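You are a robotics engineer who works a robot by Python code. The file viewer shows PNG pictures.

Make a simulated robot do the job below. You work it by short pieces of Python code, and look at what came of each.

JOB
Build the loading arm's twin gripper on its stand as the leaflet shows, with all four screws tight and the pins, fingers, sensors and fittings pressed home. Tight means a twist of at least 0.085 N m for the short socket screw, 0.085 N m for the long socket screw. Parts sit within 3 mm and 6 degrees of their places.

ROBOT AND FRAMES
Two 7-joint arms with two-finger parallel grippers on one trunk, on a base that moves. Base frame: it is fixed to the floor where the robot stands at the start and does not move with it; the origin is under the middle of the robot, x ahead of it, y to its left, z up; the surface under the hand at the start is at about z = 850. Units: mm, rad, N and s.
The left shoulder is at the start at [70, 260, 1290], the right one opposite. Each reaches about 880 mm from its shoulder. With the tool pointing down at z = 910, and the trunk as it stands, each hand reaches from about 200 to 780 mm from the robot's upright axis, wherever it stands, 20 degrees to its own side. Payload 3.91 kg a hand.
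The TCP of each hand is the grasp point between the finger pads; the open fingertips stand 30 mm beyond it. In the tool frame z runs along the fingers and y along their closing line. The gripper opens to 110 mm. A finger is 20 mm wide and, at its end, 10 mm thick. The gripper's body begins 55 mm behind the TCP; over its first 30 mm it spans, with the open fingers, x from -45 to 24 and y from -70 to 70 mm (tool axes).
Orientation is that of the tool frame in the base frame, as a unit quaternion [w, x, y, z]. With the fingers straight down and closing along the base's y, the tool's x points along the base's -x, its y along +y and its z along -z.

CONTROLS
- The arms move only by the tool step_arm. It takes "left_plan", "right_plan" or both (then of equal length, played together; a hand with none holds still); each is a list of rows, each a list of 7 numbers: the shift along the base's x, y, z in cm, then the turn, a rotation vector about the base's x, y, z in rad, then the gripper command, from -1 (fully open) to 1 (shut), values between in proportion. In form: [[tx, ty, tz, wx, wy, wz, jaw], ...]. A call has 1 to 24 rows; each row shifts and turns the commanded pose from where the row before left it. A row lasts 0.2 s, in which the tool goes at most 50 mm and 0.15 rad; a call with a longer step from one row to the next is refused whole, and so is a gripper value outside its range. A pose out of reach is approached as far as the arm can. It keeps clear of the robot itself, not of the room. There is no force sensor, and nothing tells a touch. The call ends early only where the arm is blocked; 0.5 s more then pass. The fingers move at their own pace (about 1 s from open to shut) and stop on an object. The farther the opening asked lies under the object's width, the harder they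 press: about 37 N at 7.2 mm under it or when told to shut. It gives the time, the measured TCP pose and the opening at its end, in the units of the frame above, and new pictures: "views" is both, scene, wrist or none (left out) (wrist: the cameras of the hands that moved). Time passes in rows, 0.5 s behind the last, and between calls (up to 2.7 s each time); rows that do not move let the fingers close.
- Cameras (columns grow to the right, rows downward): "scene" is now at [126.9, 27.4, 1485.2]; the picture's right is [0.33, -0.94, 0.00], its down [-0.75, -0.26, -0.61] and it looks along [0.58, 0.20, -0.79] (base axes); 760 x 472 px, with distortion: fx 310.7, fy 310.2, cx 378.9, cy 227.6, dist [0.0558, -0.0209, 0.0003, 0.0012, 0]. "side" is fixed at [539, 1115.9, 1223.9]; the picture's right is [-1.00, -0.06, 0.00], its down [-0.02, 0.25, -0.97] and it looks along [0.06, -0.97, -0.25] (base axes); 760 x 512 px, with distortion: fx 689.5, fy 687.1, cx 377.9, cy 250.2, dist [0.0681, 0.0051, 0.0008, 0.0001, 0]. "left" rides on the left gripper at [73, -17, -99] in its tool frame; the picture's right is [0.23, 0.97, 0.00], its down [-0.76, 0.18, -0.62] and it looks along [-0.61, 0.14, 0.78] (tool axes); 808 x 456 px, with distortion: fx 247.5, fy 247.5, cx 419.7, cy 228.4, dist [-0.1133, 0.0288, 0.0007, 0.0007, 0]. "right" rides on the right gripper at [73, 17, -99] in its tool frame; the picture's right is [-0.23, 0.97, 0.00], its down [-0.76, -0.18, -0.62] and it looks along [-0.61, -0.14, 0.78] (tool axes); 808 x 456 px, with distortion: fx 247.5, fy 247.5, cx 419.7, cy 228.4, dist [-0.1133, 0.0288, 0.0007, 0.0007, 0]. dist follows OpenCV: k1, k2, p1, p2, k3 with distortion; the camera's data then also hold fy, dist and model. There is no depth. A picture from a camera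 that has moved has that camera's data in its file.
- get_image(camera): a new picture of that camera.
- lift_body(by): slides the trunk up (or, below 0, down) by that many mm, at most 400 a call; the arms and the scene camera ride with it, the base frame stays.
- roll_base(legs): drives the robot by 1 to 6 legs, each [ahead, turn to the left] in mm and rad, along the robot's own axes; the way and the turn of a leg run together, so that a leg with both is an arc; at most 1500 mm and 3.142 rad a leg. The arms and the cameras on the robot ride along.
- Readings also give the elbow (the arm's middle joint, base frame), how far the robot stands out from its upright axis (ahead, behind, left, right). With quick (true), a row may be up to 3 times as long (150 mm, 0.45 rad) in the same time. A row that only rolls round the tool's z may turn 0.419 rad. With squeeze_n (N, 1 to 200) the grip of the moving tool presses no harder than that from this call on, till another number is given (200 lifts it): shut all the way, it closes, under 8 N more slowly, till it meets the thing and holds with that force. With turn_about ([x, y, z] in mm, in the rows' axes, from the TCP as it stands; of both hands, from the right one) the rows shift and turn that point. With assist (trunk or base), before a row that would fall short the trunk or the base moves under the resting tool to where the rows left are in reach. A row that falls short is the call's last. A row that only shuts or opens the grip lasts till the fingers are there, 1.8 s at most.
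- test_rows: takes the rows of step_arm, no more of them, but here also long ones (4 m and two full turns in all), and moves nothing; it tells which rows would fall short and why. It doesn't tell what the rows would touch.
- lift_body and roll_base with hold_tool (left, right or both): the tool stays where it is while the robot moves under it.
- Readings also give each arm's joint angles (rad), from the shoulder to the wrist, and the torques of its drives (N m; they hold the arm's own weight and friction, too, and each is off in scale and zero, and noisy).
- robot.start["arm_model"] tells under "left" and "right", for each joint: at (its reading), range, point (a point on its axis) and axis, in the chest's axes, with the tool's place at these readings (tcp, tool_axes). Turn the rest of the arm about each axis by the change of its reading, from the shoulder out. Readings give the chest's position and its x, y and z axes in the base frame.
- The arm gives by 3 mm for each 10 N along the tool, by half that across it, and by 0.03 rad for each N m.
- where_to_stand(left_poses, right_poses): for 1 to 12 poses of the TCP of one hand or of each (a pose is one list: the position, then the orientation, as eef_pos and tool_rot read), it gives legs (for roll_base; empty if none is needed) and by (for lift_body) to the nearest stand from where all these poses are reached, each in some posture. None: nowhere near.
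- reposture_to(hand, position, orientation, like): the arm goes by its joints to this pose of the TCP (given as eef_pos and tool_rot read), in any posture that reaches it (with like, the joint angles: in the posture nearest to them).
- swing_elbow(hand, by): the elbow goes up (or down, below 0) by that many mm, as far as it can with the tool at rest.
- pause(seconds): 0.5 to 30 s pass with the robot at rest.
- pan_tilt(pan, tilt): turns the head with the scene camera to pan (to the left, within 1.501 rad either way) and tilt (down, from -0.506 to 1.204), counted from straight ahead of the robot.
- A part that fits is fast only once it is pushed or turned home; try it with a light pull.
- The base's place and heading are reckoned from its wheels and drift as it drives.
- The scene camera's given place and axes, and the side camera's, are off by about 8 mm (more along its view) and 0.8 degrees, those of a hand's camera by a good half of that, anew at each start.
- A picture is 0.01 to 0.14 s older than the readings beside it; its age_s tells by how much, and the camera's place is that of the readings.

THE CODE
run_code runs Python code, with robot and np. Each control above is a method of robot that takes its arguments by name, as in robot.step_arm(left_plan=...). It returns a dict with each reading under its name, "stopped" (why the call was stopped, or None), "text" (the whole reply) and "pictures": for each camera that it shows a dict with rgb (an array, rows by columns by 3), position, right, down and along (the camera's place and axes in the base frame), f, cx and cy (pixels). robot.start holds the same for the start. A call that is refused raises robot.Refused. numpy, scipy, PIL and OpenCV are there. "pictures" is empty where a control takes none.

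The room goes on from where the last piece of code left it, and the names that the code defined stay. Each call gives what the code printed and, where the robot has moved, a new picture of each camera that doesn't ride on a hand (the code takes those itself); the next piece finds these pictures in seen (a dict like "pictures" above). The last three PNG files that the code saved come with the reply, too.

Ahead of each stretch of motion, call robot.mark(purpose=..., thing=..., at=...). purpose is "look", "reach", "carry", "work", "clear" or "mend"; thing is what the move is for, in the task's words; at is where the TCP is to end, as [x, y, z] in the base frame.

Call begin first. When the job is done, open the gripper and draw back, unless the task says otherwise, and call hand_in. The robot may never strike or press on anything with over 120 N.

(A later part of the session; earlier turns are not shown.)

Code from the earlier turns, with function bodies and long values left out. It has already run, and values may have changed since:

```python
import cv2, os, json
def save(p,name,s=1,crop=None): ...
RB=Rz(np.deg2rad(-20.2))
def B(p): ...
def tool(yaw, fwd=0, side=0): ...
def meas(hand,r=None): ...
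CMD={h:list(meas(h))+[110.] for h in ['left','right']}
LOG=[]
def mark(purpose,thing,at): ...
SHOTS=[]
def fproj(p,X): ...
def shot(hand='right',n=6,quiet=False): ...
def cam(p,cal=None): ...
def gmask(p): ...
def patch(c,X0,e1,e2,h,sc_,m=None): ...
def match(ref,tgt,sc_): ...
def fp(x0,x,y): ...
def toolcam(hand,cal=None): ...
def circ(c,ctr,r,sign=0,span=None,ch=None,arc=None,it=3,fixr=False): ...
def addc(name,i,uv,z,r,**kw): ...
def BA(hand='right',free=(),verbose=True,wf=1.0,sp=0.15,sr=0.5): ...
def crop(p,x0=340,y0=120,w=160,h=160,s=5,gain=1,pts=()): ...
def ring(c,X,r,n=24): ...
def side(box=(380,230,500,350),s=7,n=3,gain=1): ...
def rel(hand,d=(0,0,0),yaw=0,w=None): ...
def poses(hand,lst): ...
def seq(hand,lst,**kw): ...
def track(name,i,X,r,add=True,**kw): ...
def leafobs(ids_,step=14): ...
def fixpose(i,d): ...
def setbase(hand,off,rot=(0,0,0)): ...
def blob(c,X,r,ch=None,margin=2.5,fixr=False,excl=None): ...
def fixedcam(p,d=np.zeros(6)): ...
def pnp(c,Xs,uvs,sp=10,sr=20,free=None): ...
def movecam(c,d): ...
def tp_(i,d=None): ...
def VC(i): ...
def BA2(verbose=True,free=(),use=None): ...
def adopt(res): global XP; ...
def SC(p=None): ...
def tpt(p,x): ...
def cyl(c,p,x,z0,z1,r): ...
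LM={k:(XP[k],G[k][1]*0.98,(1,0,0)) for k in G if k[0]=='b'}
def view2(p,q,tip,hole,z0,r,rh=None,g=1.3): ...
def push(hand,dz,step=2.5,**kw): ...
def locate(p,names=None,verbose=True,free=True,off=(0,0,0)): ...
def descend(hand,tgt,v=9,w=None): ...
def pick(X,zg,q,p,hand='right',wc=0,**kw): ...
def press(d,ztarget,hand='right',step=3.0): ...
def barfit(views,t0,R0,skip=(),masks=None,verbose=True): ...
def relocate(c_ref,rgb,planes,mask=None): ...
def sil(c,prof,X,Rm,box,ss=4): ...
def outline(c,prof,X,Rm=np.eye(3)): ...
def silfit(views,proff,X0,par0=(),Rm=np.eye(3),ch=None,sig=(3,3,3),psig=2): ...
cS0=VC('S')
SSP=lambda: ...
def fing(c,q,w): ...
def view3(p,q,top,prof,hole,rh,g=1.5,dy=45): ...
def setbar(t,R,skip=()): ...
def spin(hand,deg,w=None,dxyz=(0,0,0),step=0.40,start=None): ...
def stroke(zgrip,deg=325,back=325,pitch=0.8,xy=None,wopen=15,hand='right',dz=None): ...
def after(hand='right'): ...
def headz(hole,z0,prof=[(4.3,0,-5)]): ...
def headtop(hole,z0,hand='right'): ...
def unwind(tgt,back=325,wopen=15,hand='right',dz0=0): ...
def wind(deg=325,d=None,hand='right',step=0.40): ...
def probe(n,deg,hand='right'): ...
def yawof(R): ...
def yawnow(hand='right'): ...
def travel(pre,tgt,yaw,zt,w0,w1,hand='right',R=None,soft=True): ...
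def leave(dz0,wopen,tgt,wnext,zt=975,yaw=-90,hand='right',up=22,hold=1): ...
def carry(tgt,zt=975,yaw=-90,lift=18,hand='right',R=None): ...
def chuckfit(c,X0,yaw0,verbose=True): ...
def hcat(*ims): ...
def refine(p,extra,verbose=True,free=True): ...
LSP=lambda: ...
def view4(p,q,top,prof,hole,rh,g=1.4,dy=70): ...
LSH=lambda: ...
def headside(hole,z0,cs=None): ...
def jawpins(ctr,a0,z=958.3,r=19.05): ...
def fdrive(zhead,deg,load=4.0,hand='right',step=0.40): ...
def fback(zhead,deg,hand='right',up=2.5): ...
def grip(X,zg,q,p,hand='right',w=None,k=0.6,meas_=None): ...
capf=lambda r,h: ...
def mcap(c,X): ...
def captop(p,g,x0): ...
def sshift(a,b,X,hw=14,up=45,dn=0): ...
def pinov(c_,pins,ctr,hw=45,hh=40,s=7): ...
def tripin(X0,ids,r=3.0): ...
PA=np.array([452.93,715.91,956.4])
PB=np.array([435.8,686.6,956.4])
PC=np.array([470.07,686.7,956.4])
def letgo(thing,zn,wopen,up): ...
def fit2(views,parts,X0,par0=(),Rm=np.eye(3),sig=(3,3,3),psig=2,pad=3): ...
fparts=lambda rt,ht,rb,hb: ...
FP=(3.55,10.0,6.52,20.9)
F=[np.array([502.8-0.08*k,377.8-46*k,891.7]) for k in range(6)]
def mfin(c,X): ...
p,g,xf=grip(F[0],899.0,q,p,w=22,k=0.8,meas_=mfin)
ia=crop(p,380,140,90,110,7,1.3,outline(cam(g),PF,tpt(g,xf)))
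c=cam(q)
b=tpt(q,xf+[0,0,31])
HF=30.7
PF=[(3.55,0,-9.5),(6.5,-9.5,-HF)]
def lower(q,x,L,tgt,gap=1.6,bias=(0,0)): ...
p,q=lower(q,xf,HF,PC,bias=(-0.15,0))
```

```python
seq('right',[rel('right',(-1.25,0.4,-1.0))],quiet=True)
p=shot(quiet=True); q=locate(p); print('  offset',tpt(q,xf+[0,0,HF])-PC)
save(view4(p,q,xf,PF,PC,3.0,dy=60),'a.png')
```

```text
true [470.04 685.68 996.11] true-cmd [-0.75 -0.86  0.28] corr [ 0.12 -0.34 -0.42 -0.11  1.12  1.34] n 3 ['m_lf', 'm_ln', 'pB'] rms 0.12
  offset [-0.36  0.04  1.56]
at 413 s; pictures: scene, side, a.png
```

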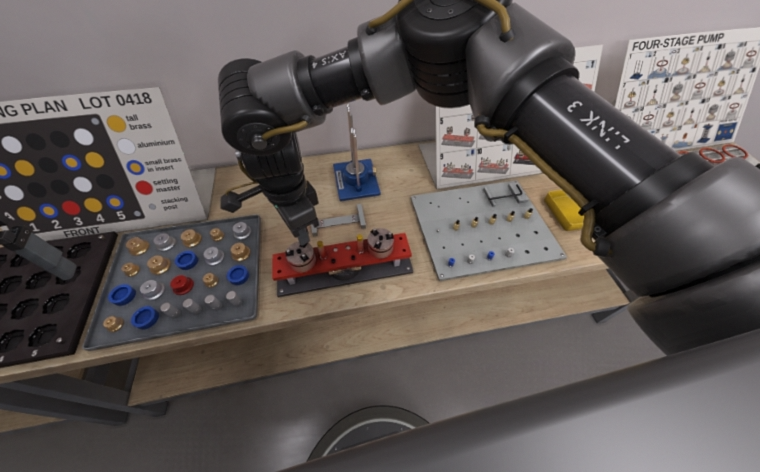

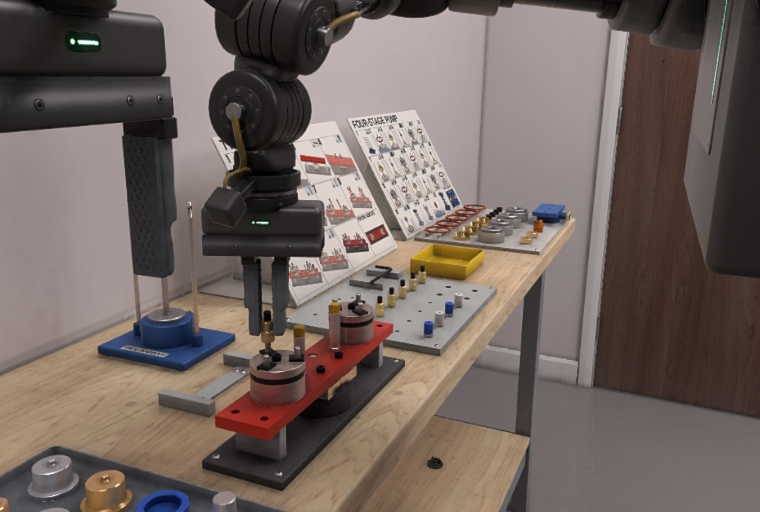

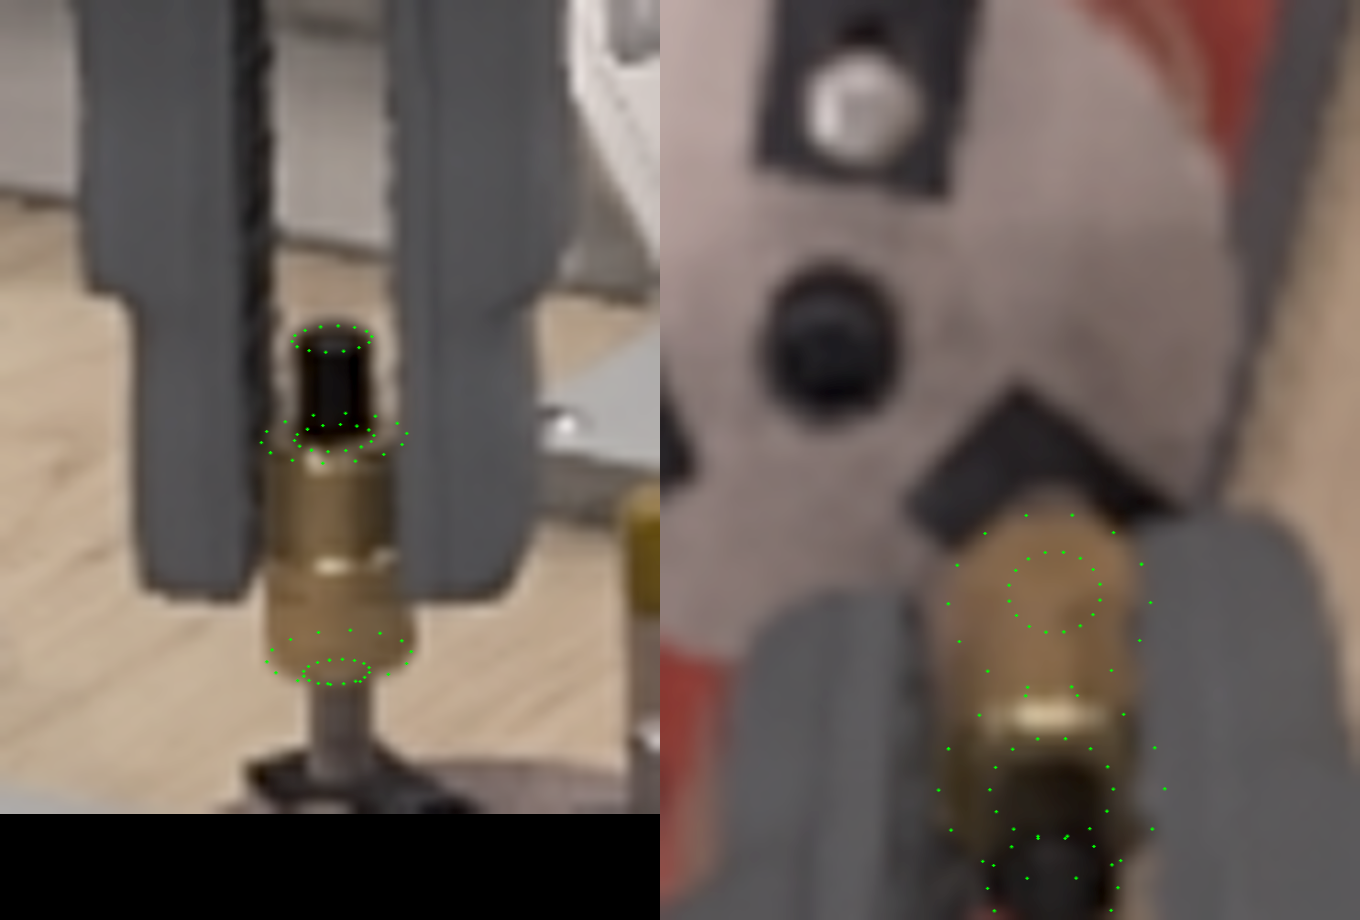

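```python
def seat(thing,tgt,x,L,zseat,dxy,prof,rh,load=10,pull=1.2,dy=60,enter=3.0):
    """enter, press home, pull lightly; zseat is the z of the point L under the part's top when home"""
    zs=zseat+x[2]+L; mark('work',thing,(*tgt[:2],zs)); T0=B(CMD['right'][0]); xy=T0[:2]+dxy
    z1=zs+enter; n=max(2,int(np.ceil((T0[2]-0.8-z1)/2.8)))
    seq('right',[((*xy,z),None,None) for z in np.linspace(T0[2]-0.8,z1,n+1)],quiet=True)
    zm=B(meas('right')[0])[2]; print('entered: read z - cmd %.1f'%(zm-z1))
    assert zm-z1<3.0
    n=int(np.ceil((enter+load+0.4)/3.3)); seq('right',[((*xy,z),None,None) for z in list(np.linspace(z1,zs-load-0.4,n+1)[1:])+[zs-load-0.4]],quiet=True)
    p,q=after(); print('  gap %.2f'%(tpt(q,x+[0,0,L])[2]-zseat),'lateral',(tpt(q,x+[0,0,L])-tgt)[:2]); sA=SC(); qa=q
    save(view4(p,q,x,prof,tgt,rh,dy=dy),'a.png')
    if pull is None: return p,q,sA
    T0=B(CMD['right'][0]); n=3; seq('right',[((*xy,z),None,None) for z in np.linspace(T0[2],q['Tb'][2]+pull,n+1)[1:]],quiet=True)
    p,q=after(); sB=SC(); print('  gap %.2f'%(tpt(q,x+[0,0,L])[2]-zseat),'hand moved',sshift(sA,sB,qa['Tb']+[0,0,60],hw=48,up=33))
    save(view4(p,q,x,prof,tgt,rh,dy=dy),'b.png'); return p,q,sA
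p,q,sA=seat('finger',PC,xf,HF,946.9,(0.15,0),PF,3.0,pull=None)
```

```text
entered: read z - cmd 1.3
true [469.91 686.08 984.45] cmd [470.94 686.54 974.66] rotlag [ 5.46 -4.85 -4.88] tq [12.88, 0.82, 3.63, 0.24, 0.51, -0.28, -0.26] w 12.2 q7 -1.946
  gap -0.61 lateral [-0.31  0.35]
at 416 s; pictures: scene, side, a.png
```

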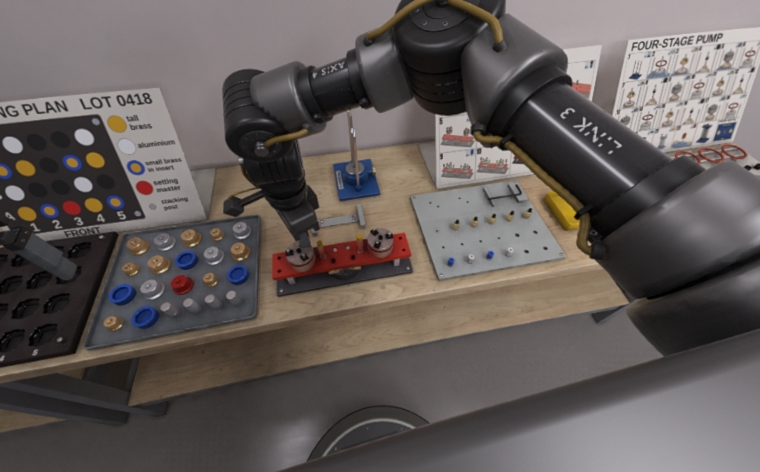

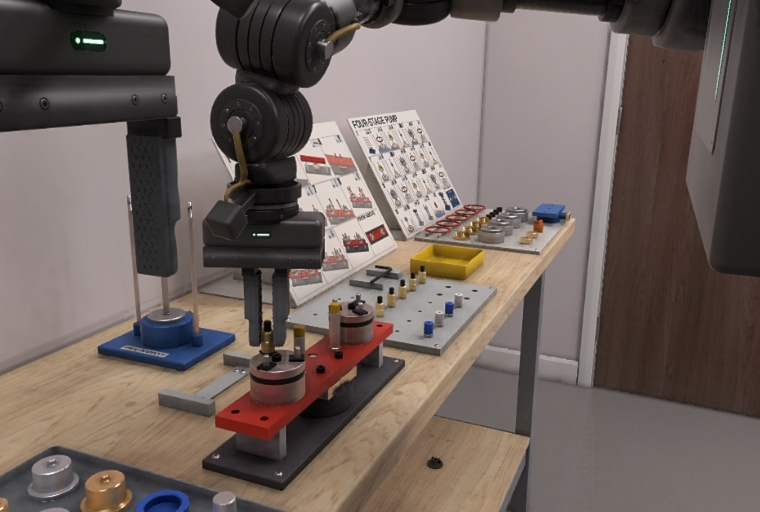

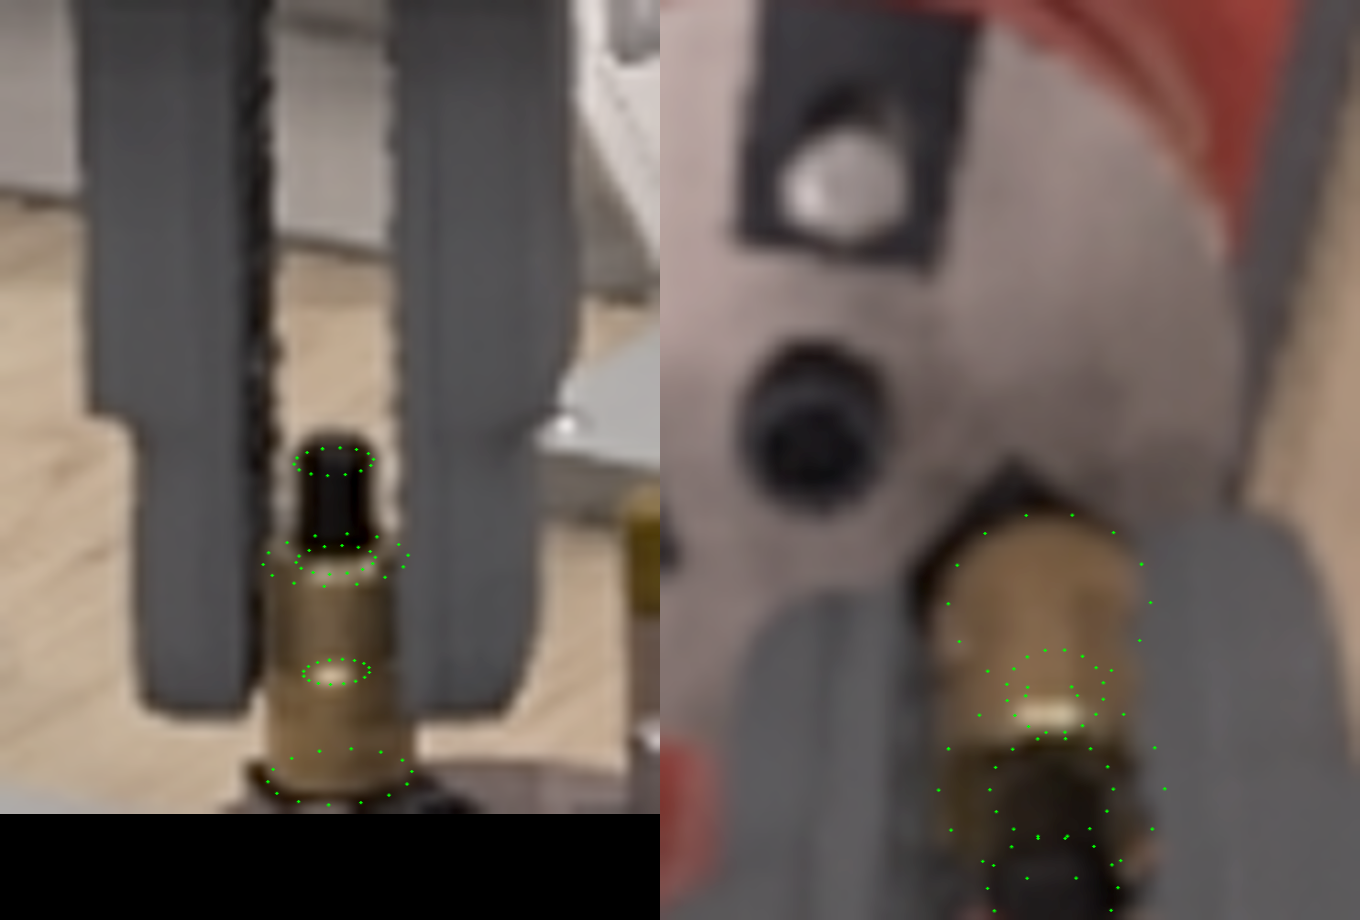

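```python
def pullcheck(q,sA,x,L,zseat,tgt,prof,rh,pull=1.4,dy=60):
    qa=q; T0=B(CMD['right'][0]); seq('right',[((*T0[:2],z),None,None) for z in np.linspace(T0[2],q['Tb'][2]+pull,4)[1:]],quiet=True)
    p,q=after(); sB=SC(); print('  gap %.2f'%(tpt(q,x+[0,0,L])[2]-zseat),'hand moved',sshift(sA,sB,qa['Tb']+[0,0,60],hw=48,up=33))
    save(view4(p,q,x,prof,tgt,rh,dy=dy),'b.png'); return p,q
p,q=pullcheck(q,sA,xf,HF,946.9,PC,PF,3.0,pull=1.6)
```

```text
true [469.99 686.1  984.4 ] cmd [470.94 686.54 986.05] rotlag [ 5.8  -1.84 -2.94] tq [24.95, 3.97, 8.04, -1.17, -0.63, -0.08, -0.24] w 12.3 q7 -1.941
  gap -0.66 hand moved [-0.14 -0.02]
at 416 s; pictures: scene, side, b.png
```

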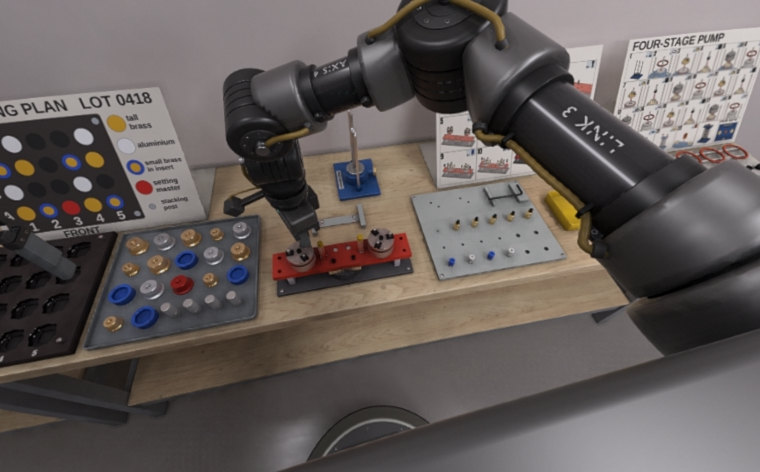

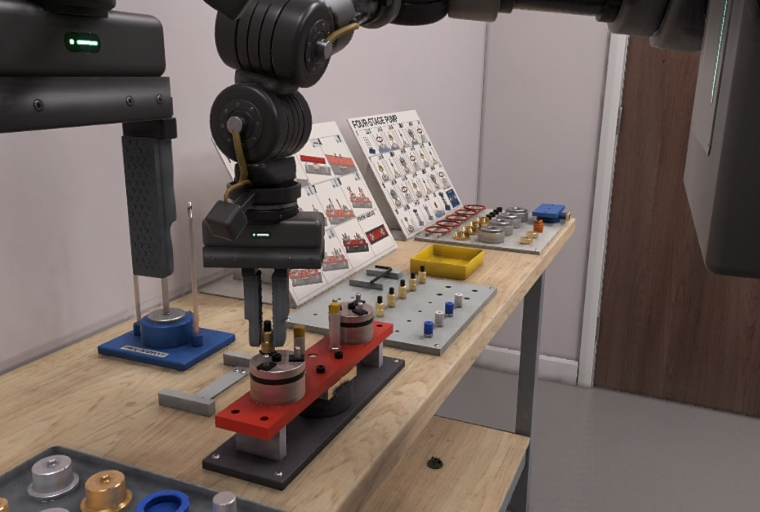

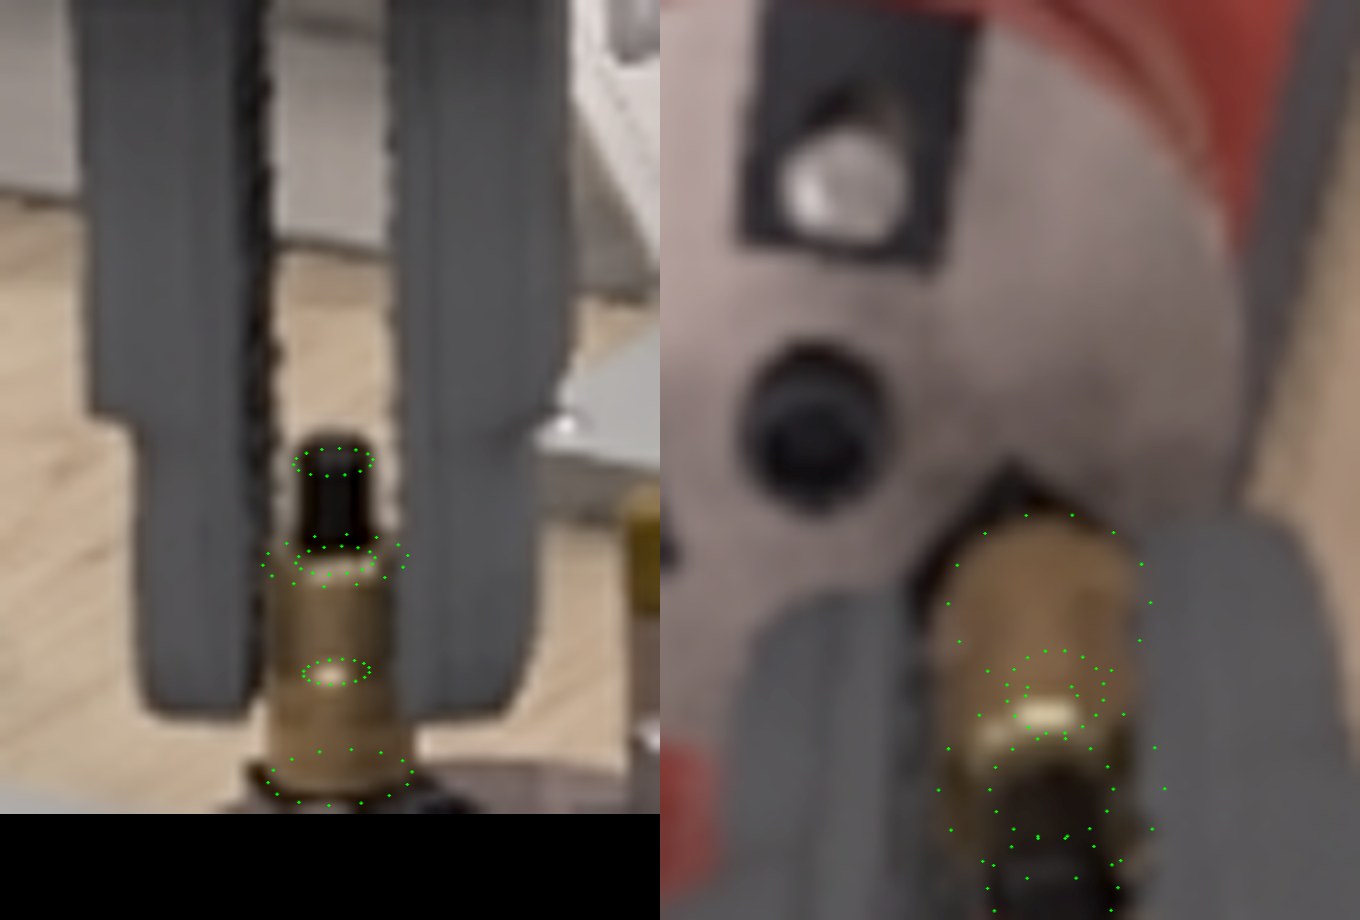

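```python
def fz(l,l0):
    """upward force on the hand from the change of the joint torques"""
    return None
for l in LOG[-7:]: print(l['right_joint torques'], B(np.array(l['right_eef_pos'])) if 'right_eef_pos' in l else list(l.keys()))
cs=SC(); print(fit2([cs],lambda:fparts(*FP),PC+[0,0,21.3],(),sig=(0.5,0.5,3),pad=1))
```

```text
[22.5, 1.45, 8.01, 0.35, 0.01, -0.25, -0.23] [503.32 376.02 900.1 ]
[22.3, 3.47, 8.17, -1.11, 0.05, -0.31, -0.17] [ 468.61  686.11 1004.9 ]
[22.16, 3.57, 8.01, -0.97, 0.03, -0.34, -0.24] [472.17 685.71 997.5 ]
[23.16, 2.76, 8.08, -1.64, -0.12, -0.07, -0.21] [471.02 685.93 996.4 ]
[22.21, 2.99, 7.81, -1.33, 0.09, -0.39, -0.18] [470.98 686.34 989.4 ]
[12.88, 0.82, 3.63, 0.24, 0.51, -0.28, -0.26] [470.53 686.39 984.6 ]
[24.95, 3.97, 8.04, -1.17, -0.63, -0.08, -0.24] [470.66 686.33 984.5 ]
(array([469.84, 687.05, 978.31]), array([], dtype=float64), np.float64(10.384899194925591))
at 416 s; pictures: none, as the robot has not moved
```

```python
def fetch(thing,pre,X,zg,wopen,meas_,zt,yaw=-66,w0=19,off=(-0.9,-0.6,0.6)):
    mark('reach',thing,(*X[:2],zg))
    travel(pre,np.array([X[0],X[1],zg])-off,yaw,zt,w0,wopen)
    p=shot(quiet=True); q=locate(p,verbose=False); X=meas_(cam(q),np.array(X,float))
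    d=np.array([X[0],X[1],zg])-q['Tb']; print('  before shutting, off by',-d); d[2]*=0.5; d[:2]*=0.8
    seq('right',([rel('right',d)] if np.linalg.norm(d)>0.6 else [])+[(None,None,0)],quiet=True)
    p=shot(quiet=True); g=locate(p,free=False); x=(X-g['Tb'])@g['Rb']; print('  part in tool',x,'w',p['w']); x[1]=0; return p,g,x
def bring(thing,tgt,x,L,zt,gap=3.5,yaw=-66,lift=20,off=(-0.9,-0.5,0.1)):
    R=RB.T@tool(yaw); T=tgt+[0,0,gap]-R@(x+[0,0,L])-np.array(off); mark('carry',thing,T-[0,0,gap+9])
    carry(T,zt=zt,yaw=yaw,lift=lift)
    p=shot(quiet=True); q=locate(p); print('  offset',tpt(q,x+[0,0,L])-tgt); return p,q
print(RB.T@tool(-66), q['Rb'])
pre=letgo('finger',984.3,19,30)
p,g,xf=fetch('finger',pre,F[1],899.0,22,mfin,1016)
save(crop(p,380,140,90,110,7,1.3,outline(cam(g),PF,tpt(g,xf))),'b.png')
```

```text
[[-0.41  0.91  0.  ]
 [ 0.91  0.41  0.  ]
 [ 0.    0.   -1.  ]] [[-0.4   0.91  0.  ]
 [ 0.91  0.4   0.01]
 [ 0.    0.   -1.  ]]
right B=[501.6 330.  898.8] err=[-2.02 -2.4   0.4 ] rot=[0.   0.   0.18] w=22.1 q=[ 1.63  0.63 -2.17  1.67 -1.   -0.01 -2.48]
  finger [502.35 331.71 891.13] rms 4.9
  before shutting, off by [-0.1  -0.6  -0.35]
  true [502.48 331.17 898.25] true-cmd [-1.14 -1.23 -0.15] corr [ 0.31  0.87 -1.23  0.67  0.15 -0.2 ] n 10  rms 0.16
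  part in tool [0.55 0.1  7.12] w 12.1
at 422 s; pictures: scene, side, b.png
```

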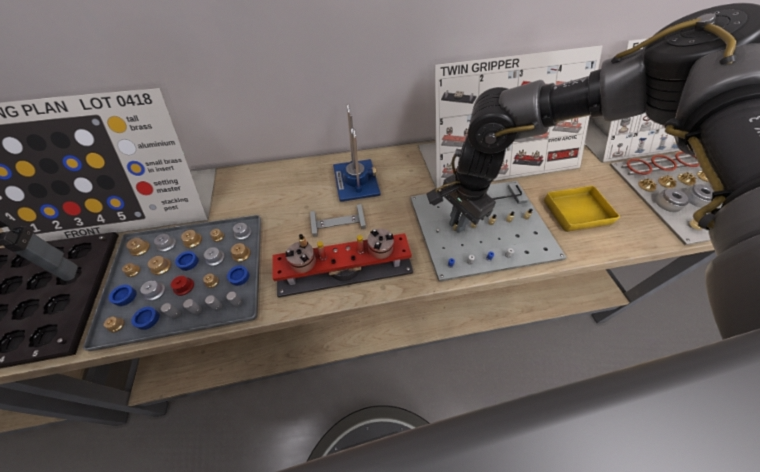

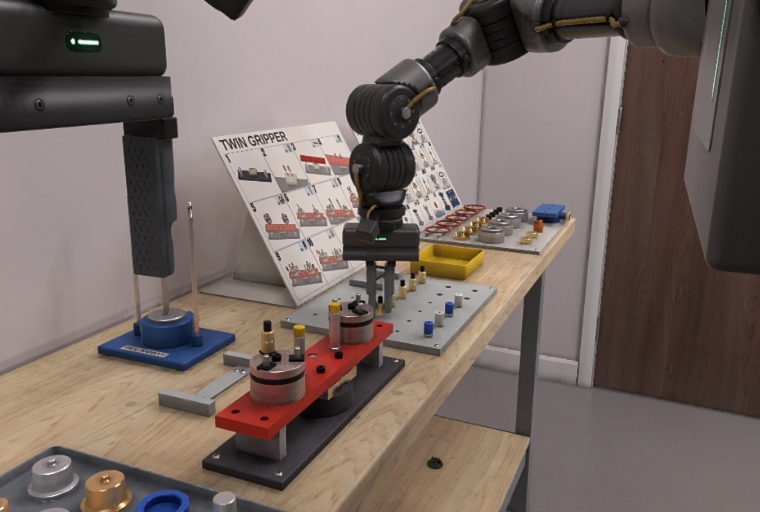

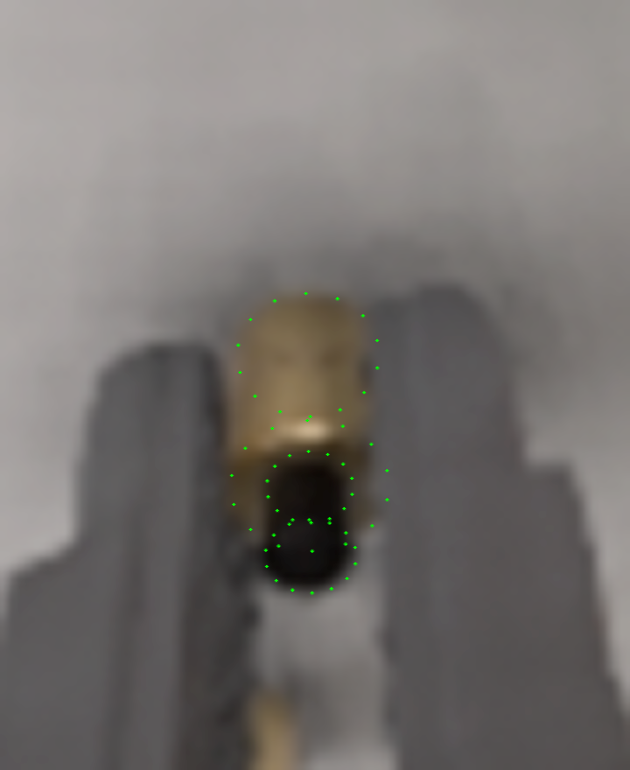

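```python
LM.pop('pB'); xf[1]=-0.15
p,q=bring('finger',PB,xf,HF,1024)
save(view4(p,q,xf,PF,PB,3.0,dy=60),'a.png')
```

```text
right B=[437.37 685.59 999.3 ] err=[ 0.31 -1.07  1.68] rot=[-0.78 -1.84  0.18] w=12.1 q=[ 1.75 -0.15 -1.94  1.53 -1.18  0.19 -1.81]
  true [437.22 685.25 998.02] true-cmd [ 0.16 -1.41  0.39] corr [-1.68 -0.62  0.42 -0.27  0.14  0.33] n 2 ['m_lf', 'm_ln'] rms 0.09
  offset [ 1.13 -0.95  3.79]
at 426 s; pictures: scene, side, a.png
```

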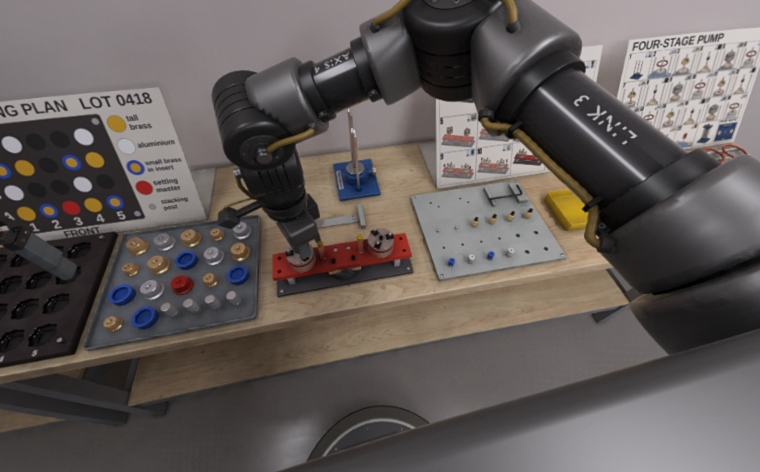

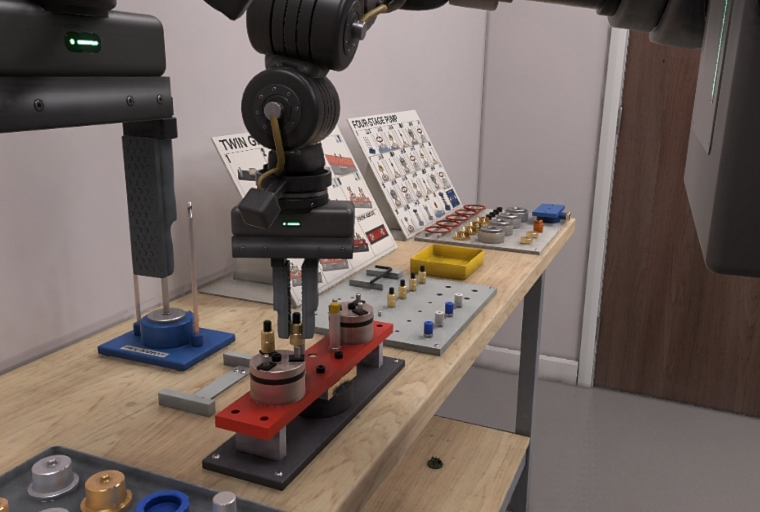

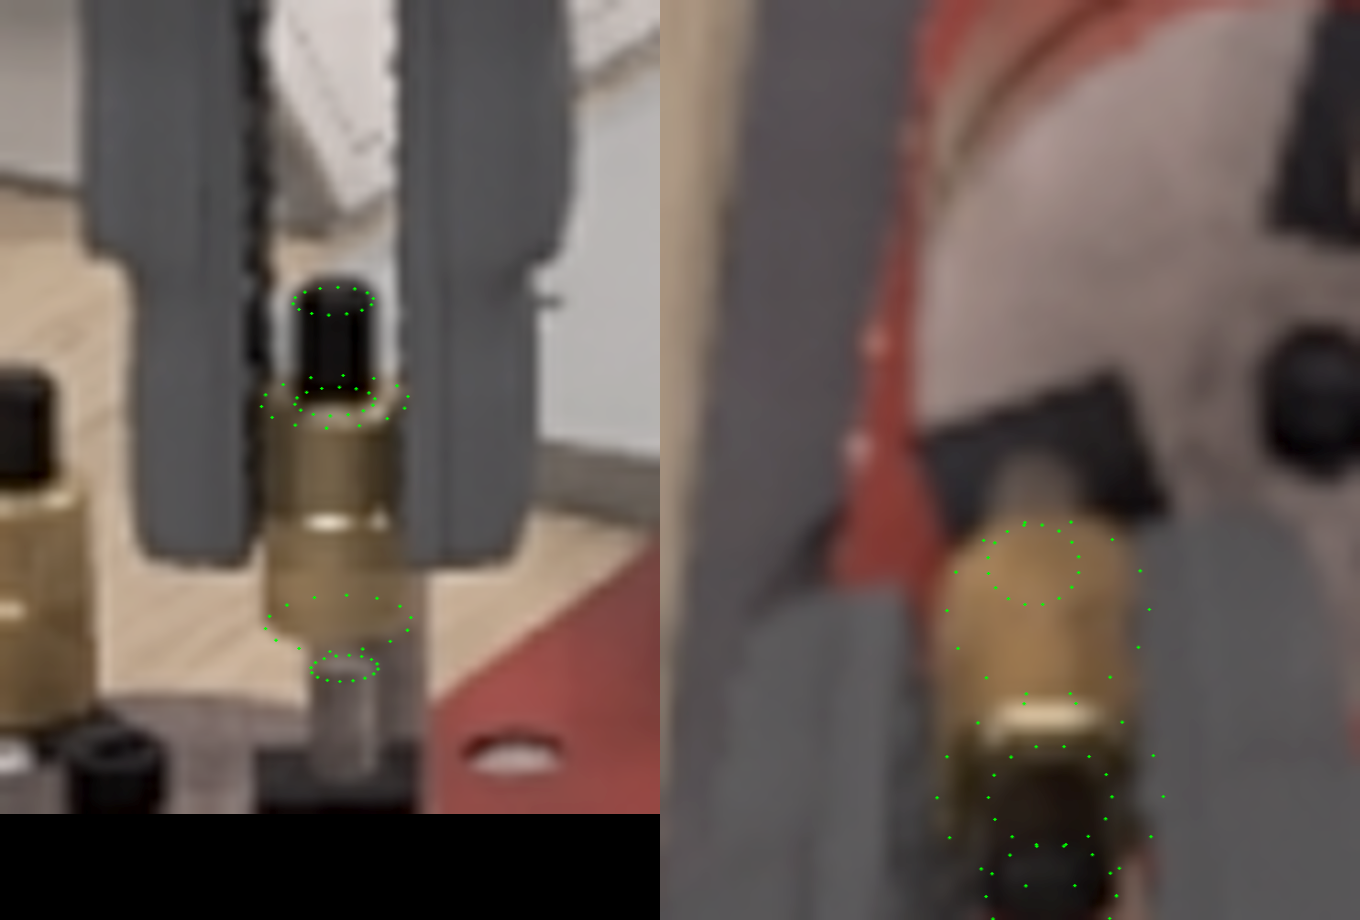

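```python
def mfin(c,X):
    Xn,_,e=fit2([c],lambda:fparts(*FP),X,(),sig=(1,1,0.003),pad=2); print('  finger',Xn,'rms %.1f'%e); return Xn
xf=np.array([1.0,-0.1,6.6])
def nudge(q,x,L,tgt,gap=1.5,k=0.65,rh=3.0,prof=None,dy=60):
    d=tgt-tpt(q,x+[0,0,L]); seq('right',[rel('right',(k*d[0],k*d[1],d[2]+gap))],quiet=True)
    p=shot(quiet=True); q=locate(p); print('  offset',tpt(q,x+[0,0,L])-tgt)
    save(view4(p,q,x,prof or PF,tgt,rh,dy=dy),'a.png'); return p,q
p,q=nudge(q,xf,HF,PB)
```

```text
true [436.5  685.57 996.05] true-cmd [ 0.09 -1.43  1.25] corr [ 0.19 -0.54 -0.04 -0.35  0.68  0.37] n 3 ['m_lf', 'm_ln', 'pA'] rms 0.07
  offset [ 0.26 -0.2   2.35]
at 427 s; pictures: scene, side, a.png
```

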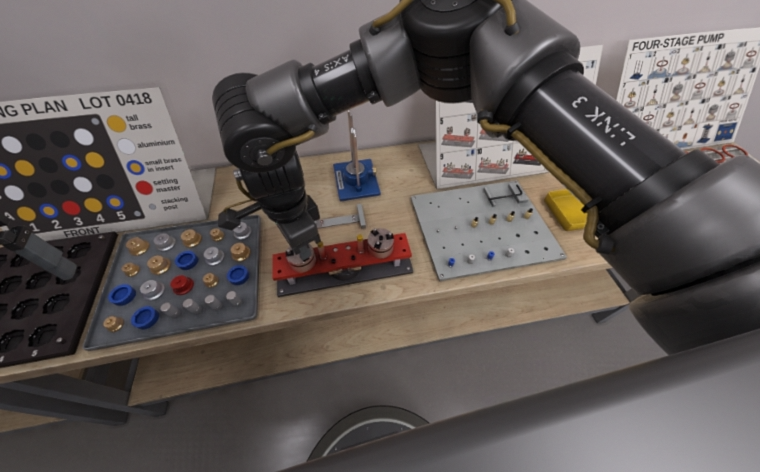

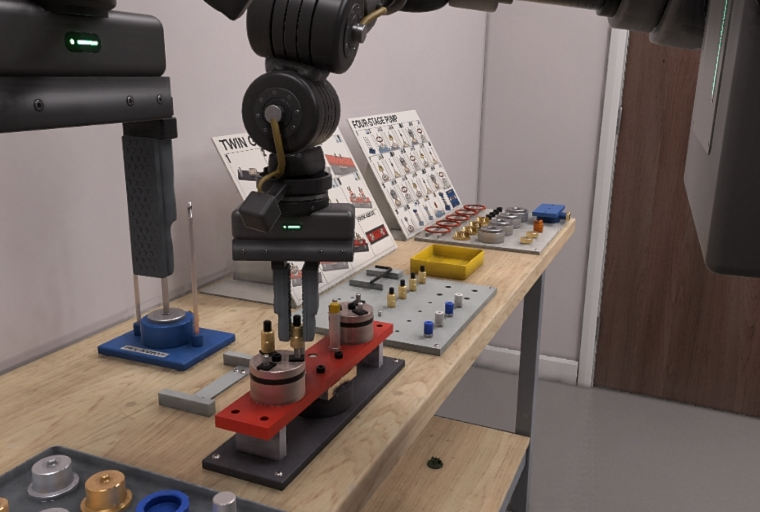

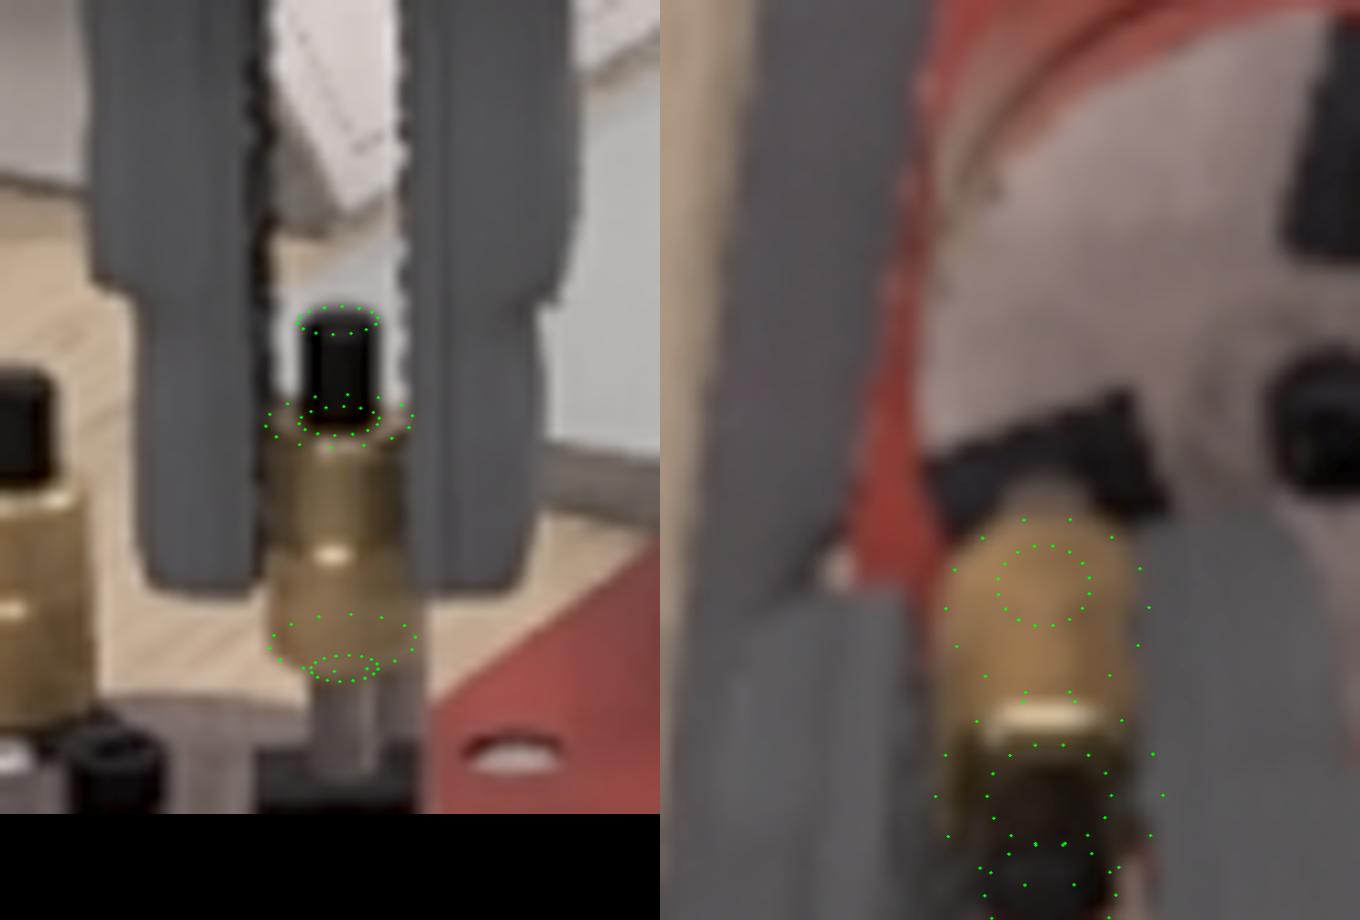

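```python
p,q,sA=seat('finger',PB,xf,HF,946.9,(-0.15,0.1),PF,3.0,pull=1.4)
```

```text
entered: read z - cmd 1.5
true [436.13 685.75 983.76] cmd [436.26 687.1  973.8 ] rotlag [ 4.23 -7.98 -4.98] tq [11.71, 1.14, 2.8, 0.37, 0.02, 0.47, -0.27] w 12.5 q7 -1.817
  gap -0.44 lateral [0.13 0.17]
true [436.55 685.92 983.13] cmd [436.26 687.1  985.16] rotlag [ 0.26 -1.7  -1.24] tq [22.84, 2.85, 9.09, 0.07, -0.51, 0.4, -0.24] w 12.2 q7 -1.815
  gap -1.08 hand moved [-0.97 -0.23]
at 430 s; pictures: scene, side, a.png, b.png
```

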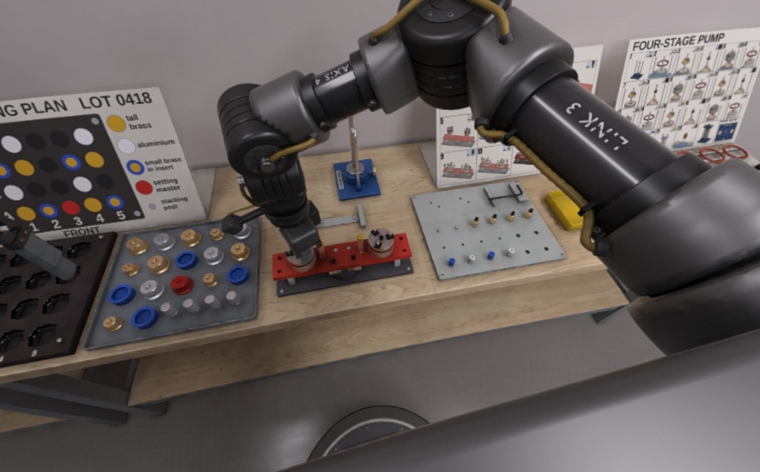

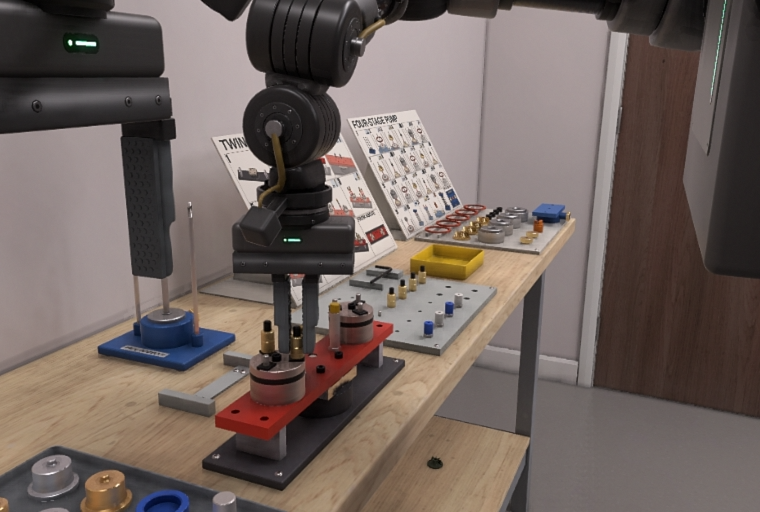

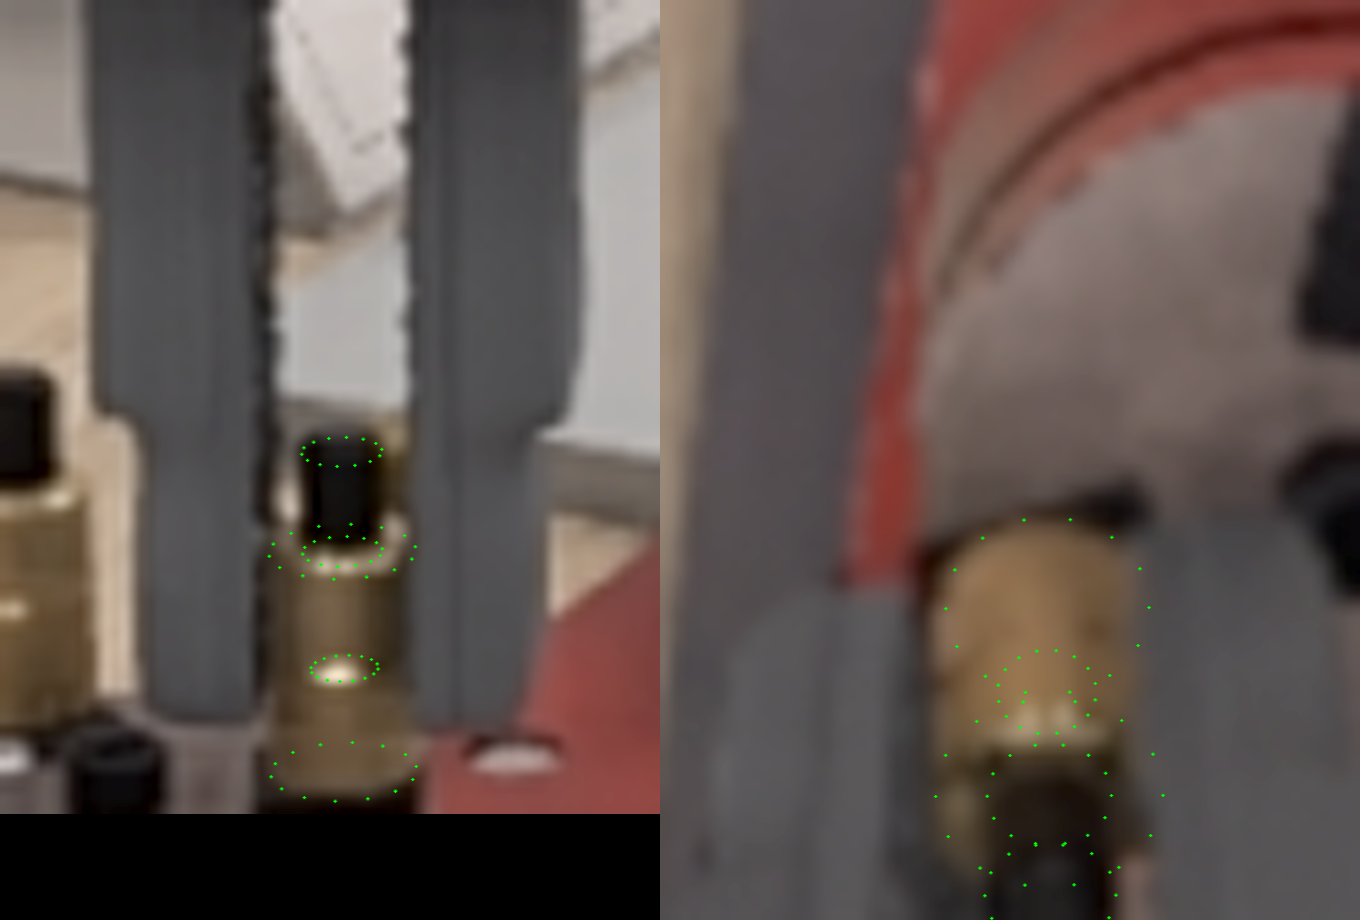

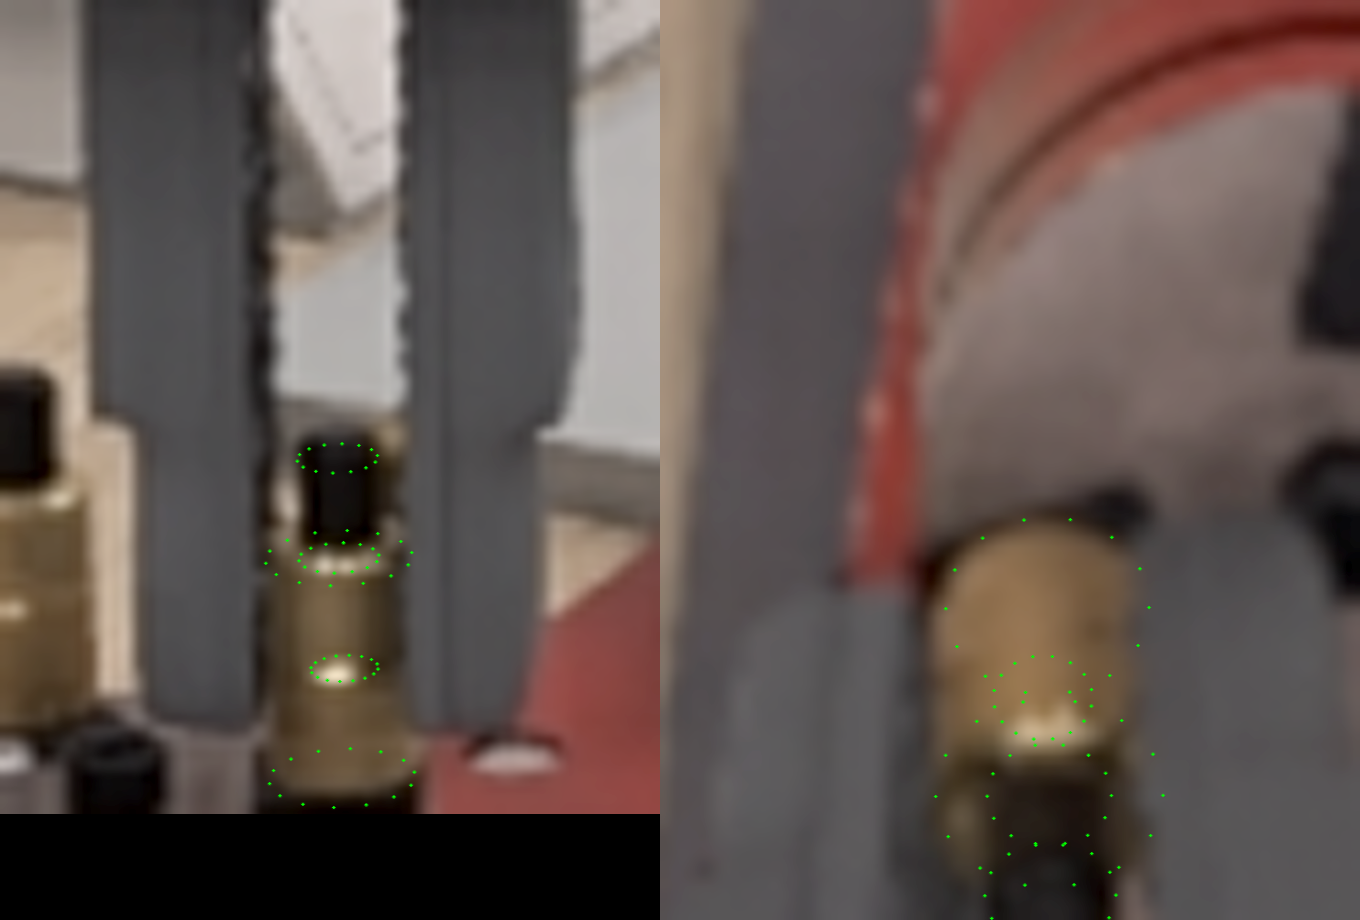

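```python
pre=letgo('finger',983.0,19,31)
p,g,xf=fetch('finger',pre,F[2],899.0,22,mfin,1016,off=(-1.0,-1.0,0.3))
save(crop(p,380,140,90,110,7,1.3,outline(cam(g),PF,tpt(g,xf))),'b.png')
assert 11.7<p['w']<13.3
LM.pop('pA'); xf[1]=-0.1
p,q=bring('finger',PA,xf,HF,1026,off=(-0.5,-0.9,0.3))
save(view4(p,q,xf,PF,PA,3.0,dy=60),'a.png')
```

```text
right B=[502.57 286.24 899.2 ] err=[-1.07 -0.56  0.5 ] rot=[ 4.46  0.29 -1.28] w=22.0 q=[ 1.64  0.71 -2.2   1.64 -0.98  0.01 -2.59]
  finger [502.83 285.78 891.7 ] rms 5.5
  before shutting, off by [-0.06  0.13 -0.75]
  true [502.88 285.91 898.13] true-cmd [-0.76 -0.89 -0.57] corr [-0.2  -0.35 -0.92  0.96  0.88  1.45] n 11  rms 0.15
  part in tool [-0.12 -0.09  6.43] w 12.0
right B=[453.08 714.71 998.7 ] err=[-0.39 -2.26  1.97] rot=[ 4.46  0.29 -1.28] w=12.0 q=[ 1.74 -0.24 -1.96  1.35 -1.18  0.25 -1.89]
  true [452.75 715.09 998.03] true-cmd [-0.72 -1.88  1.31] corr [-0.33 -0.47 -0.04 -0.32  0.21  0.1 ] n 2 ['m_lf', 'm_ln'] rms 0.06
  offset [-0.17 -0.81  4.51]
at 441 s; pictures: scene, side, b.png, a.png
```

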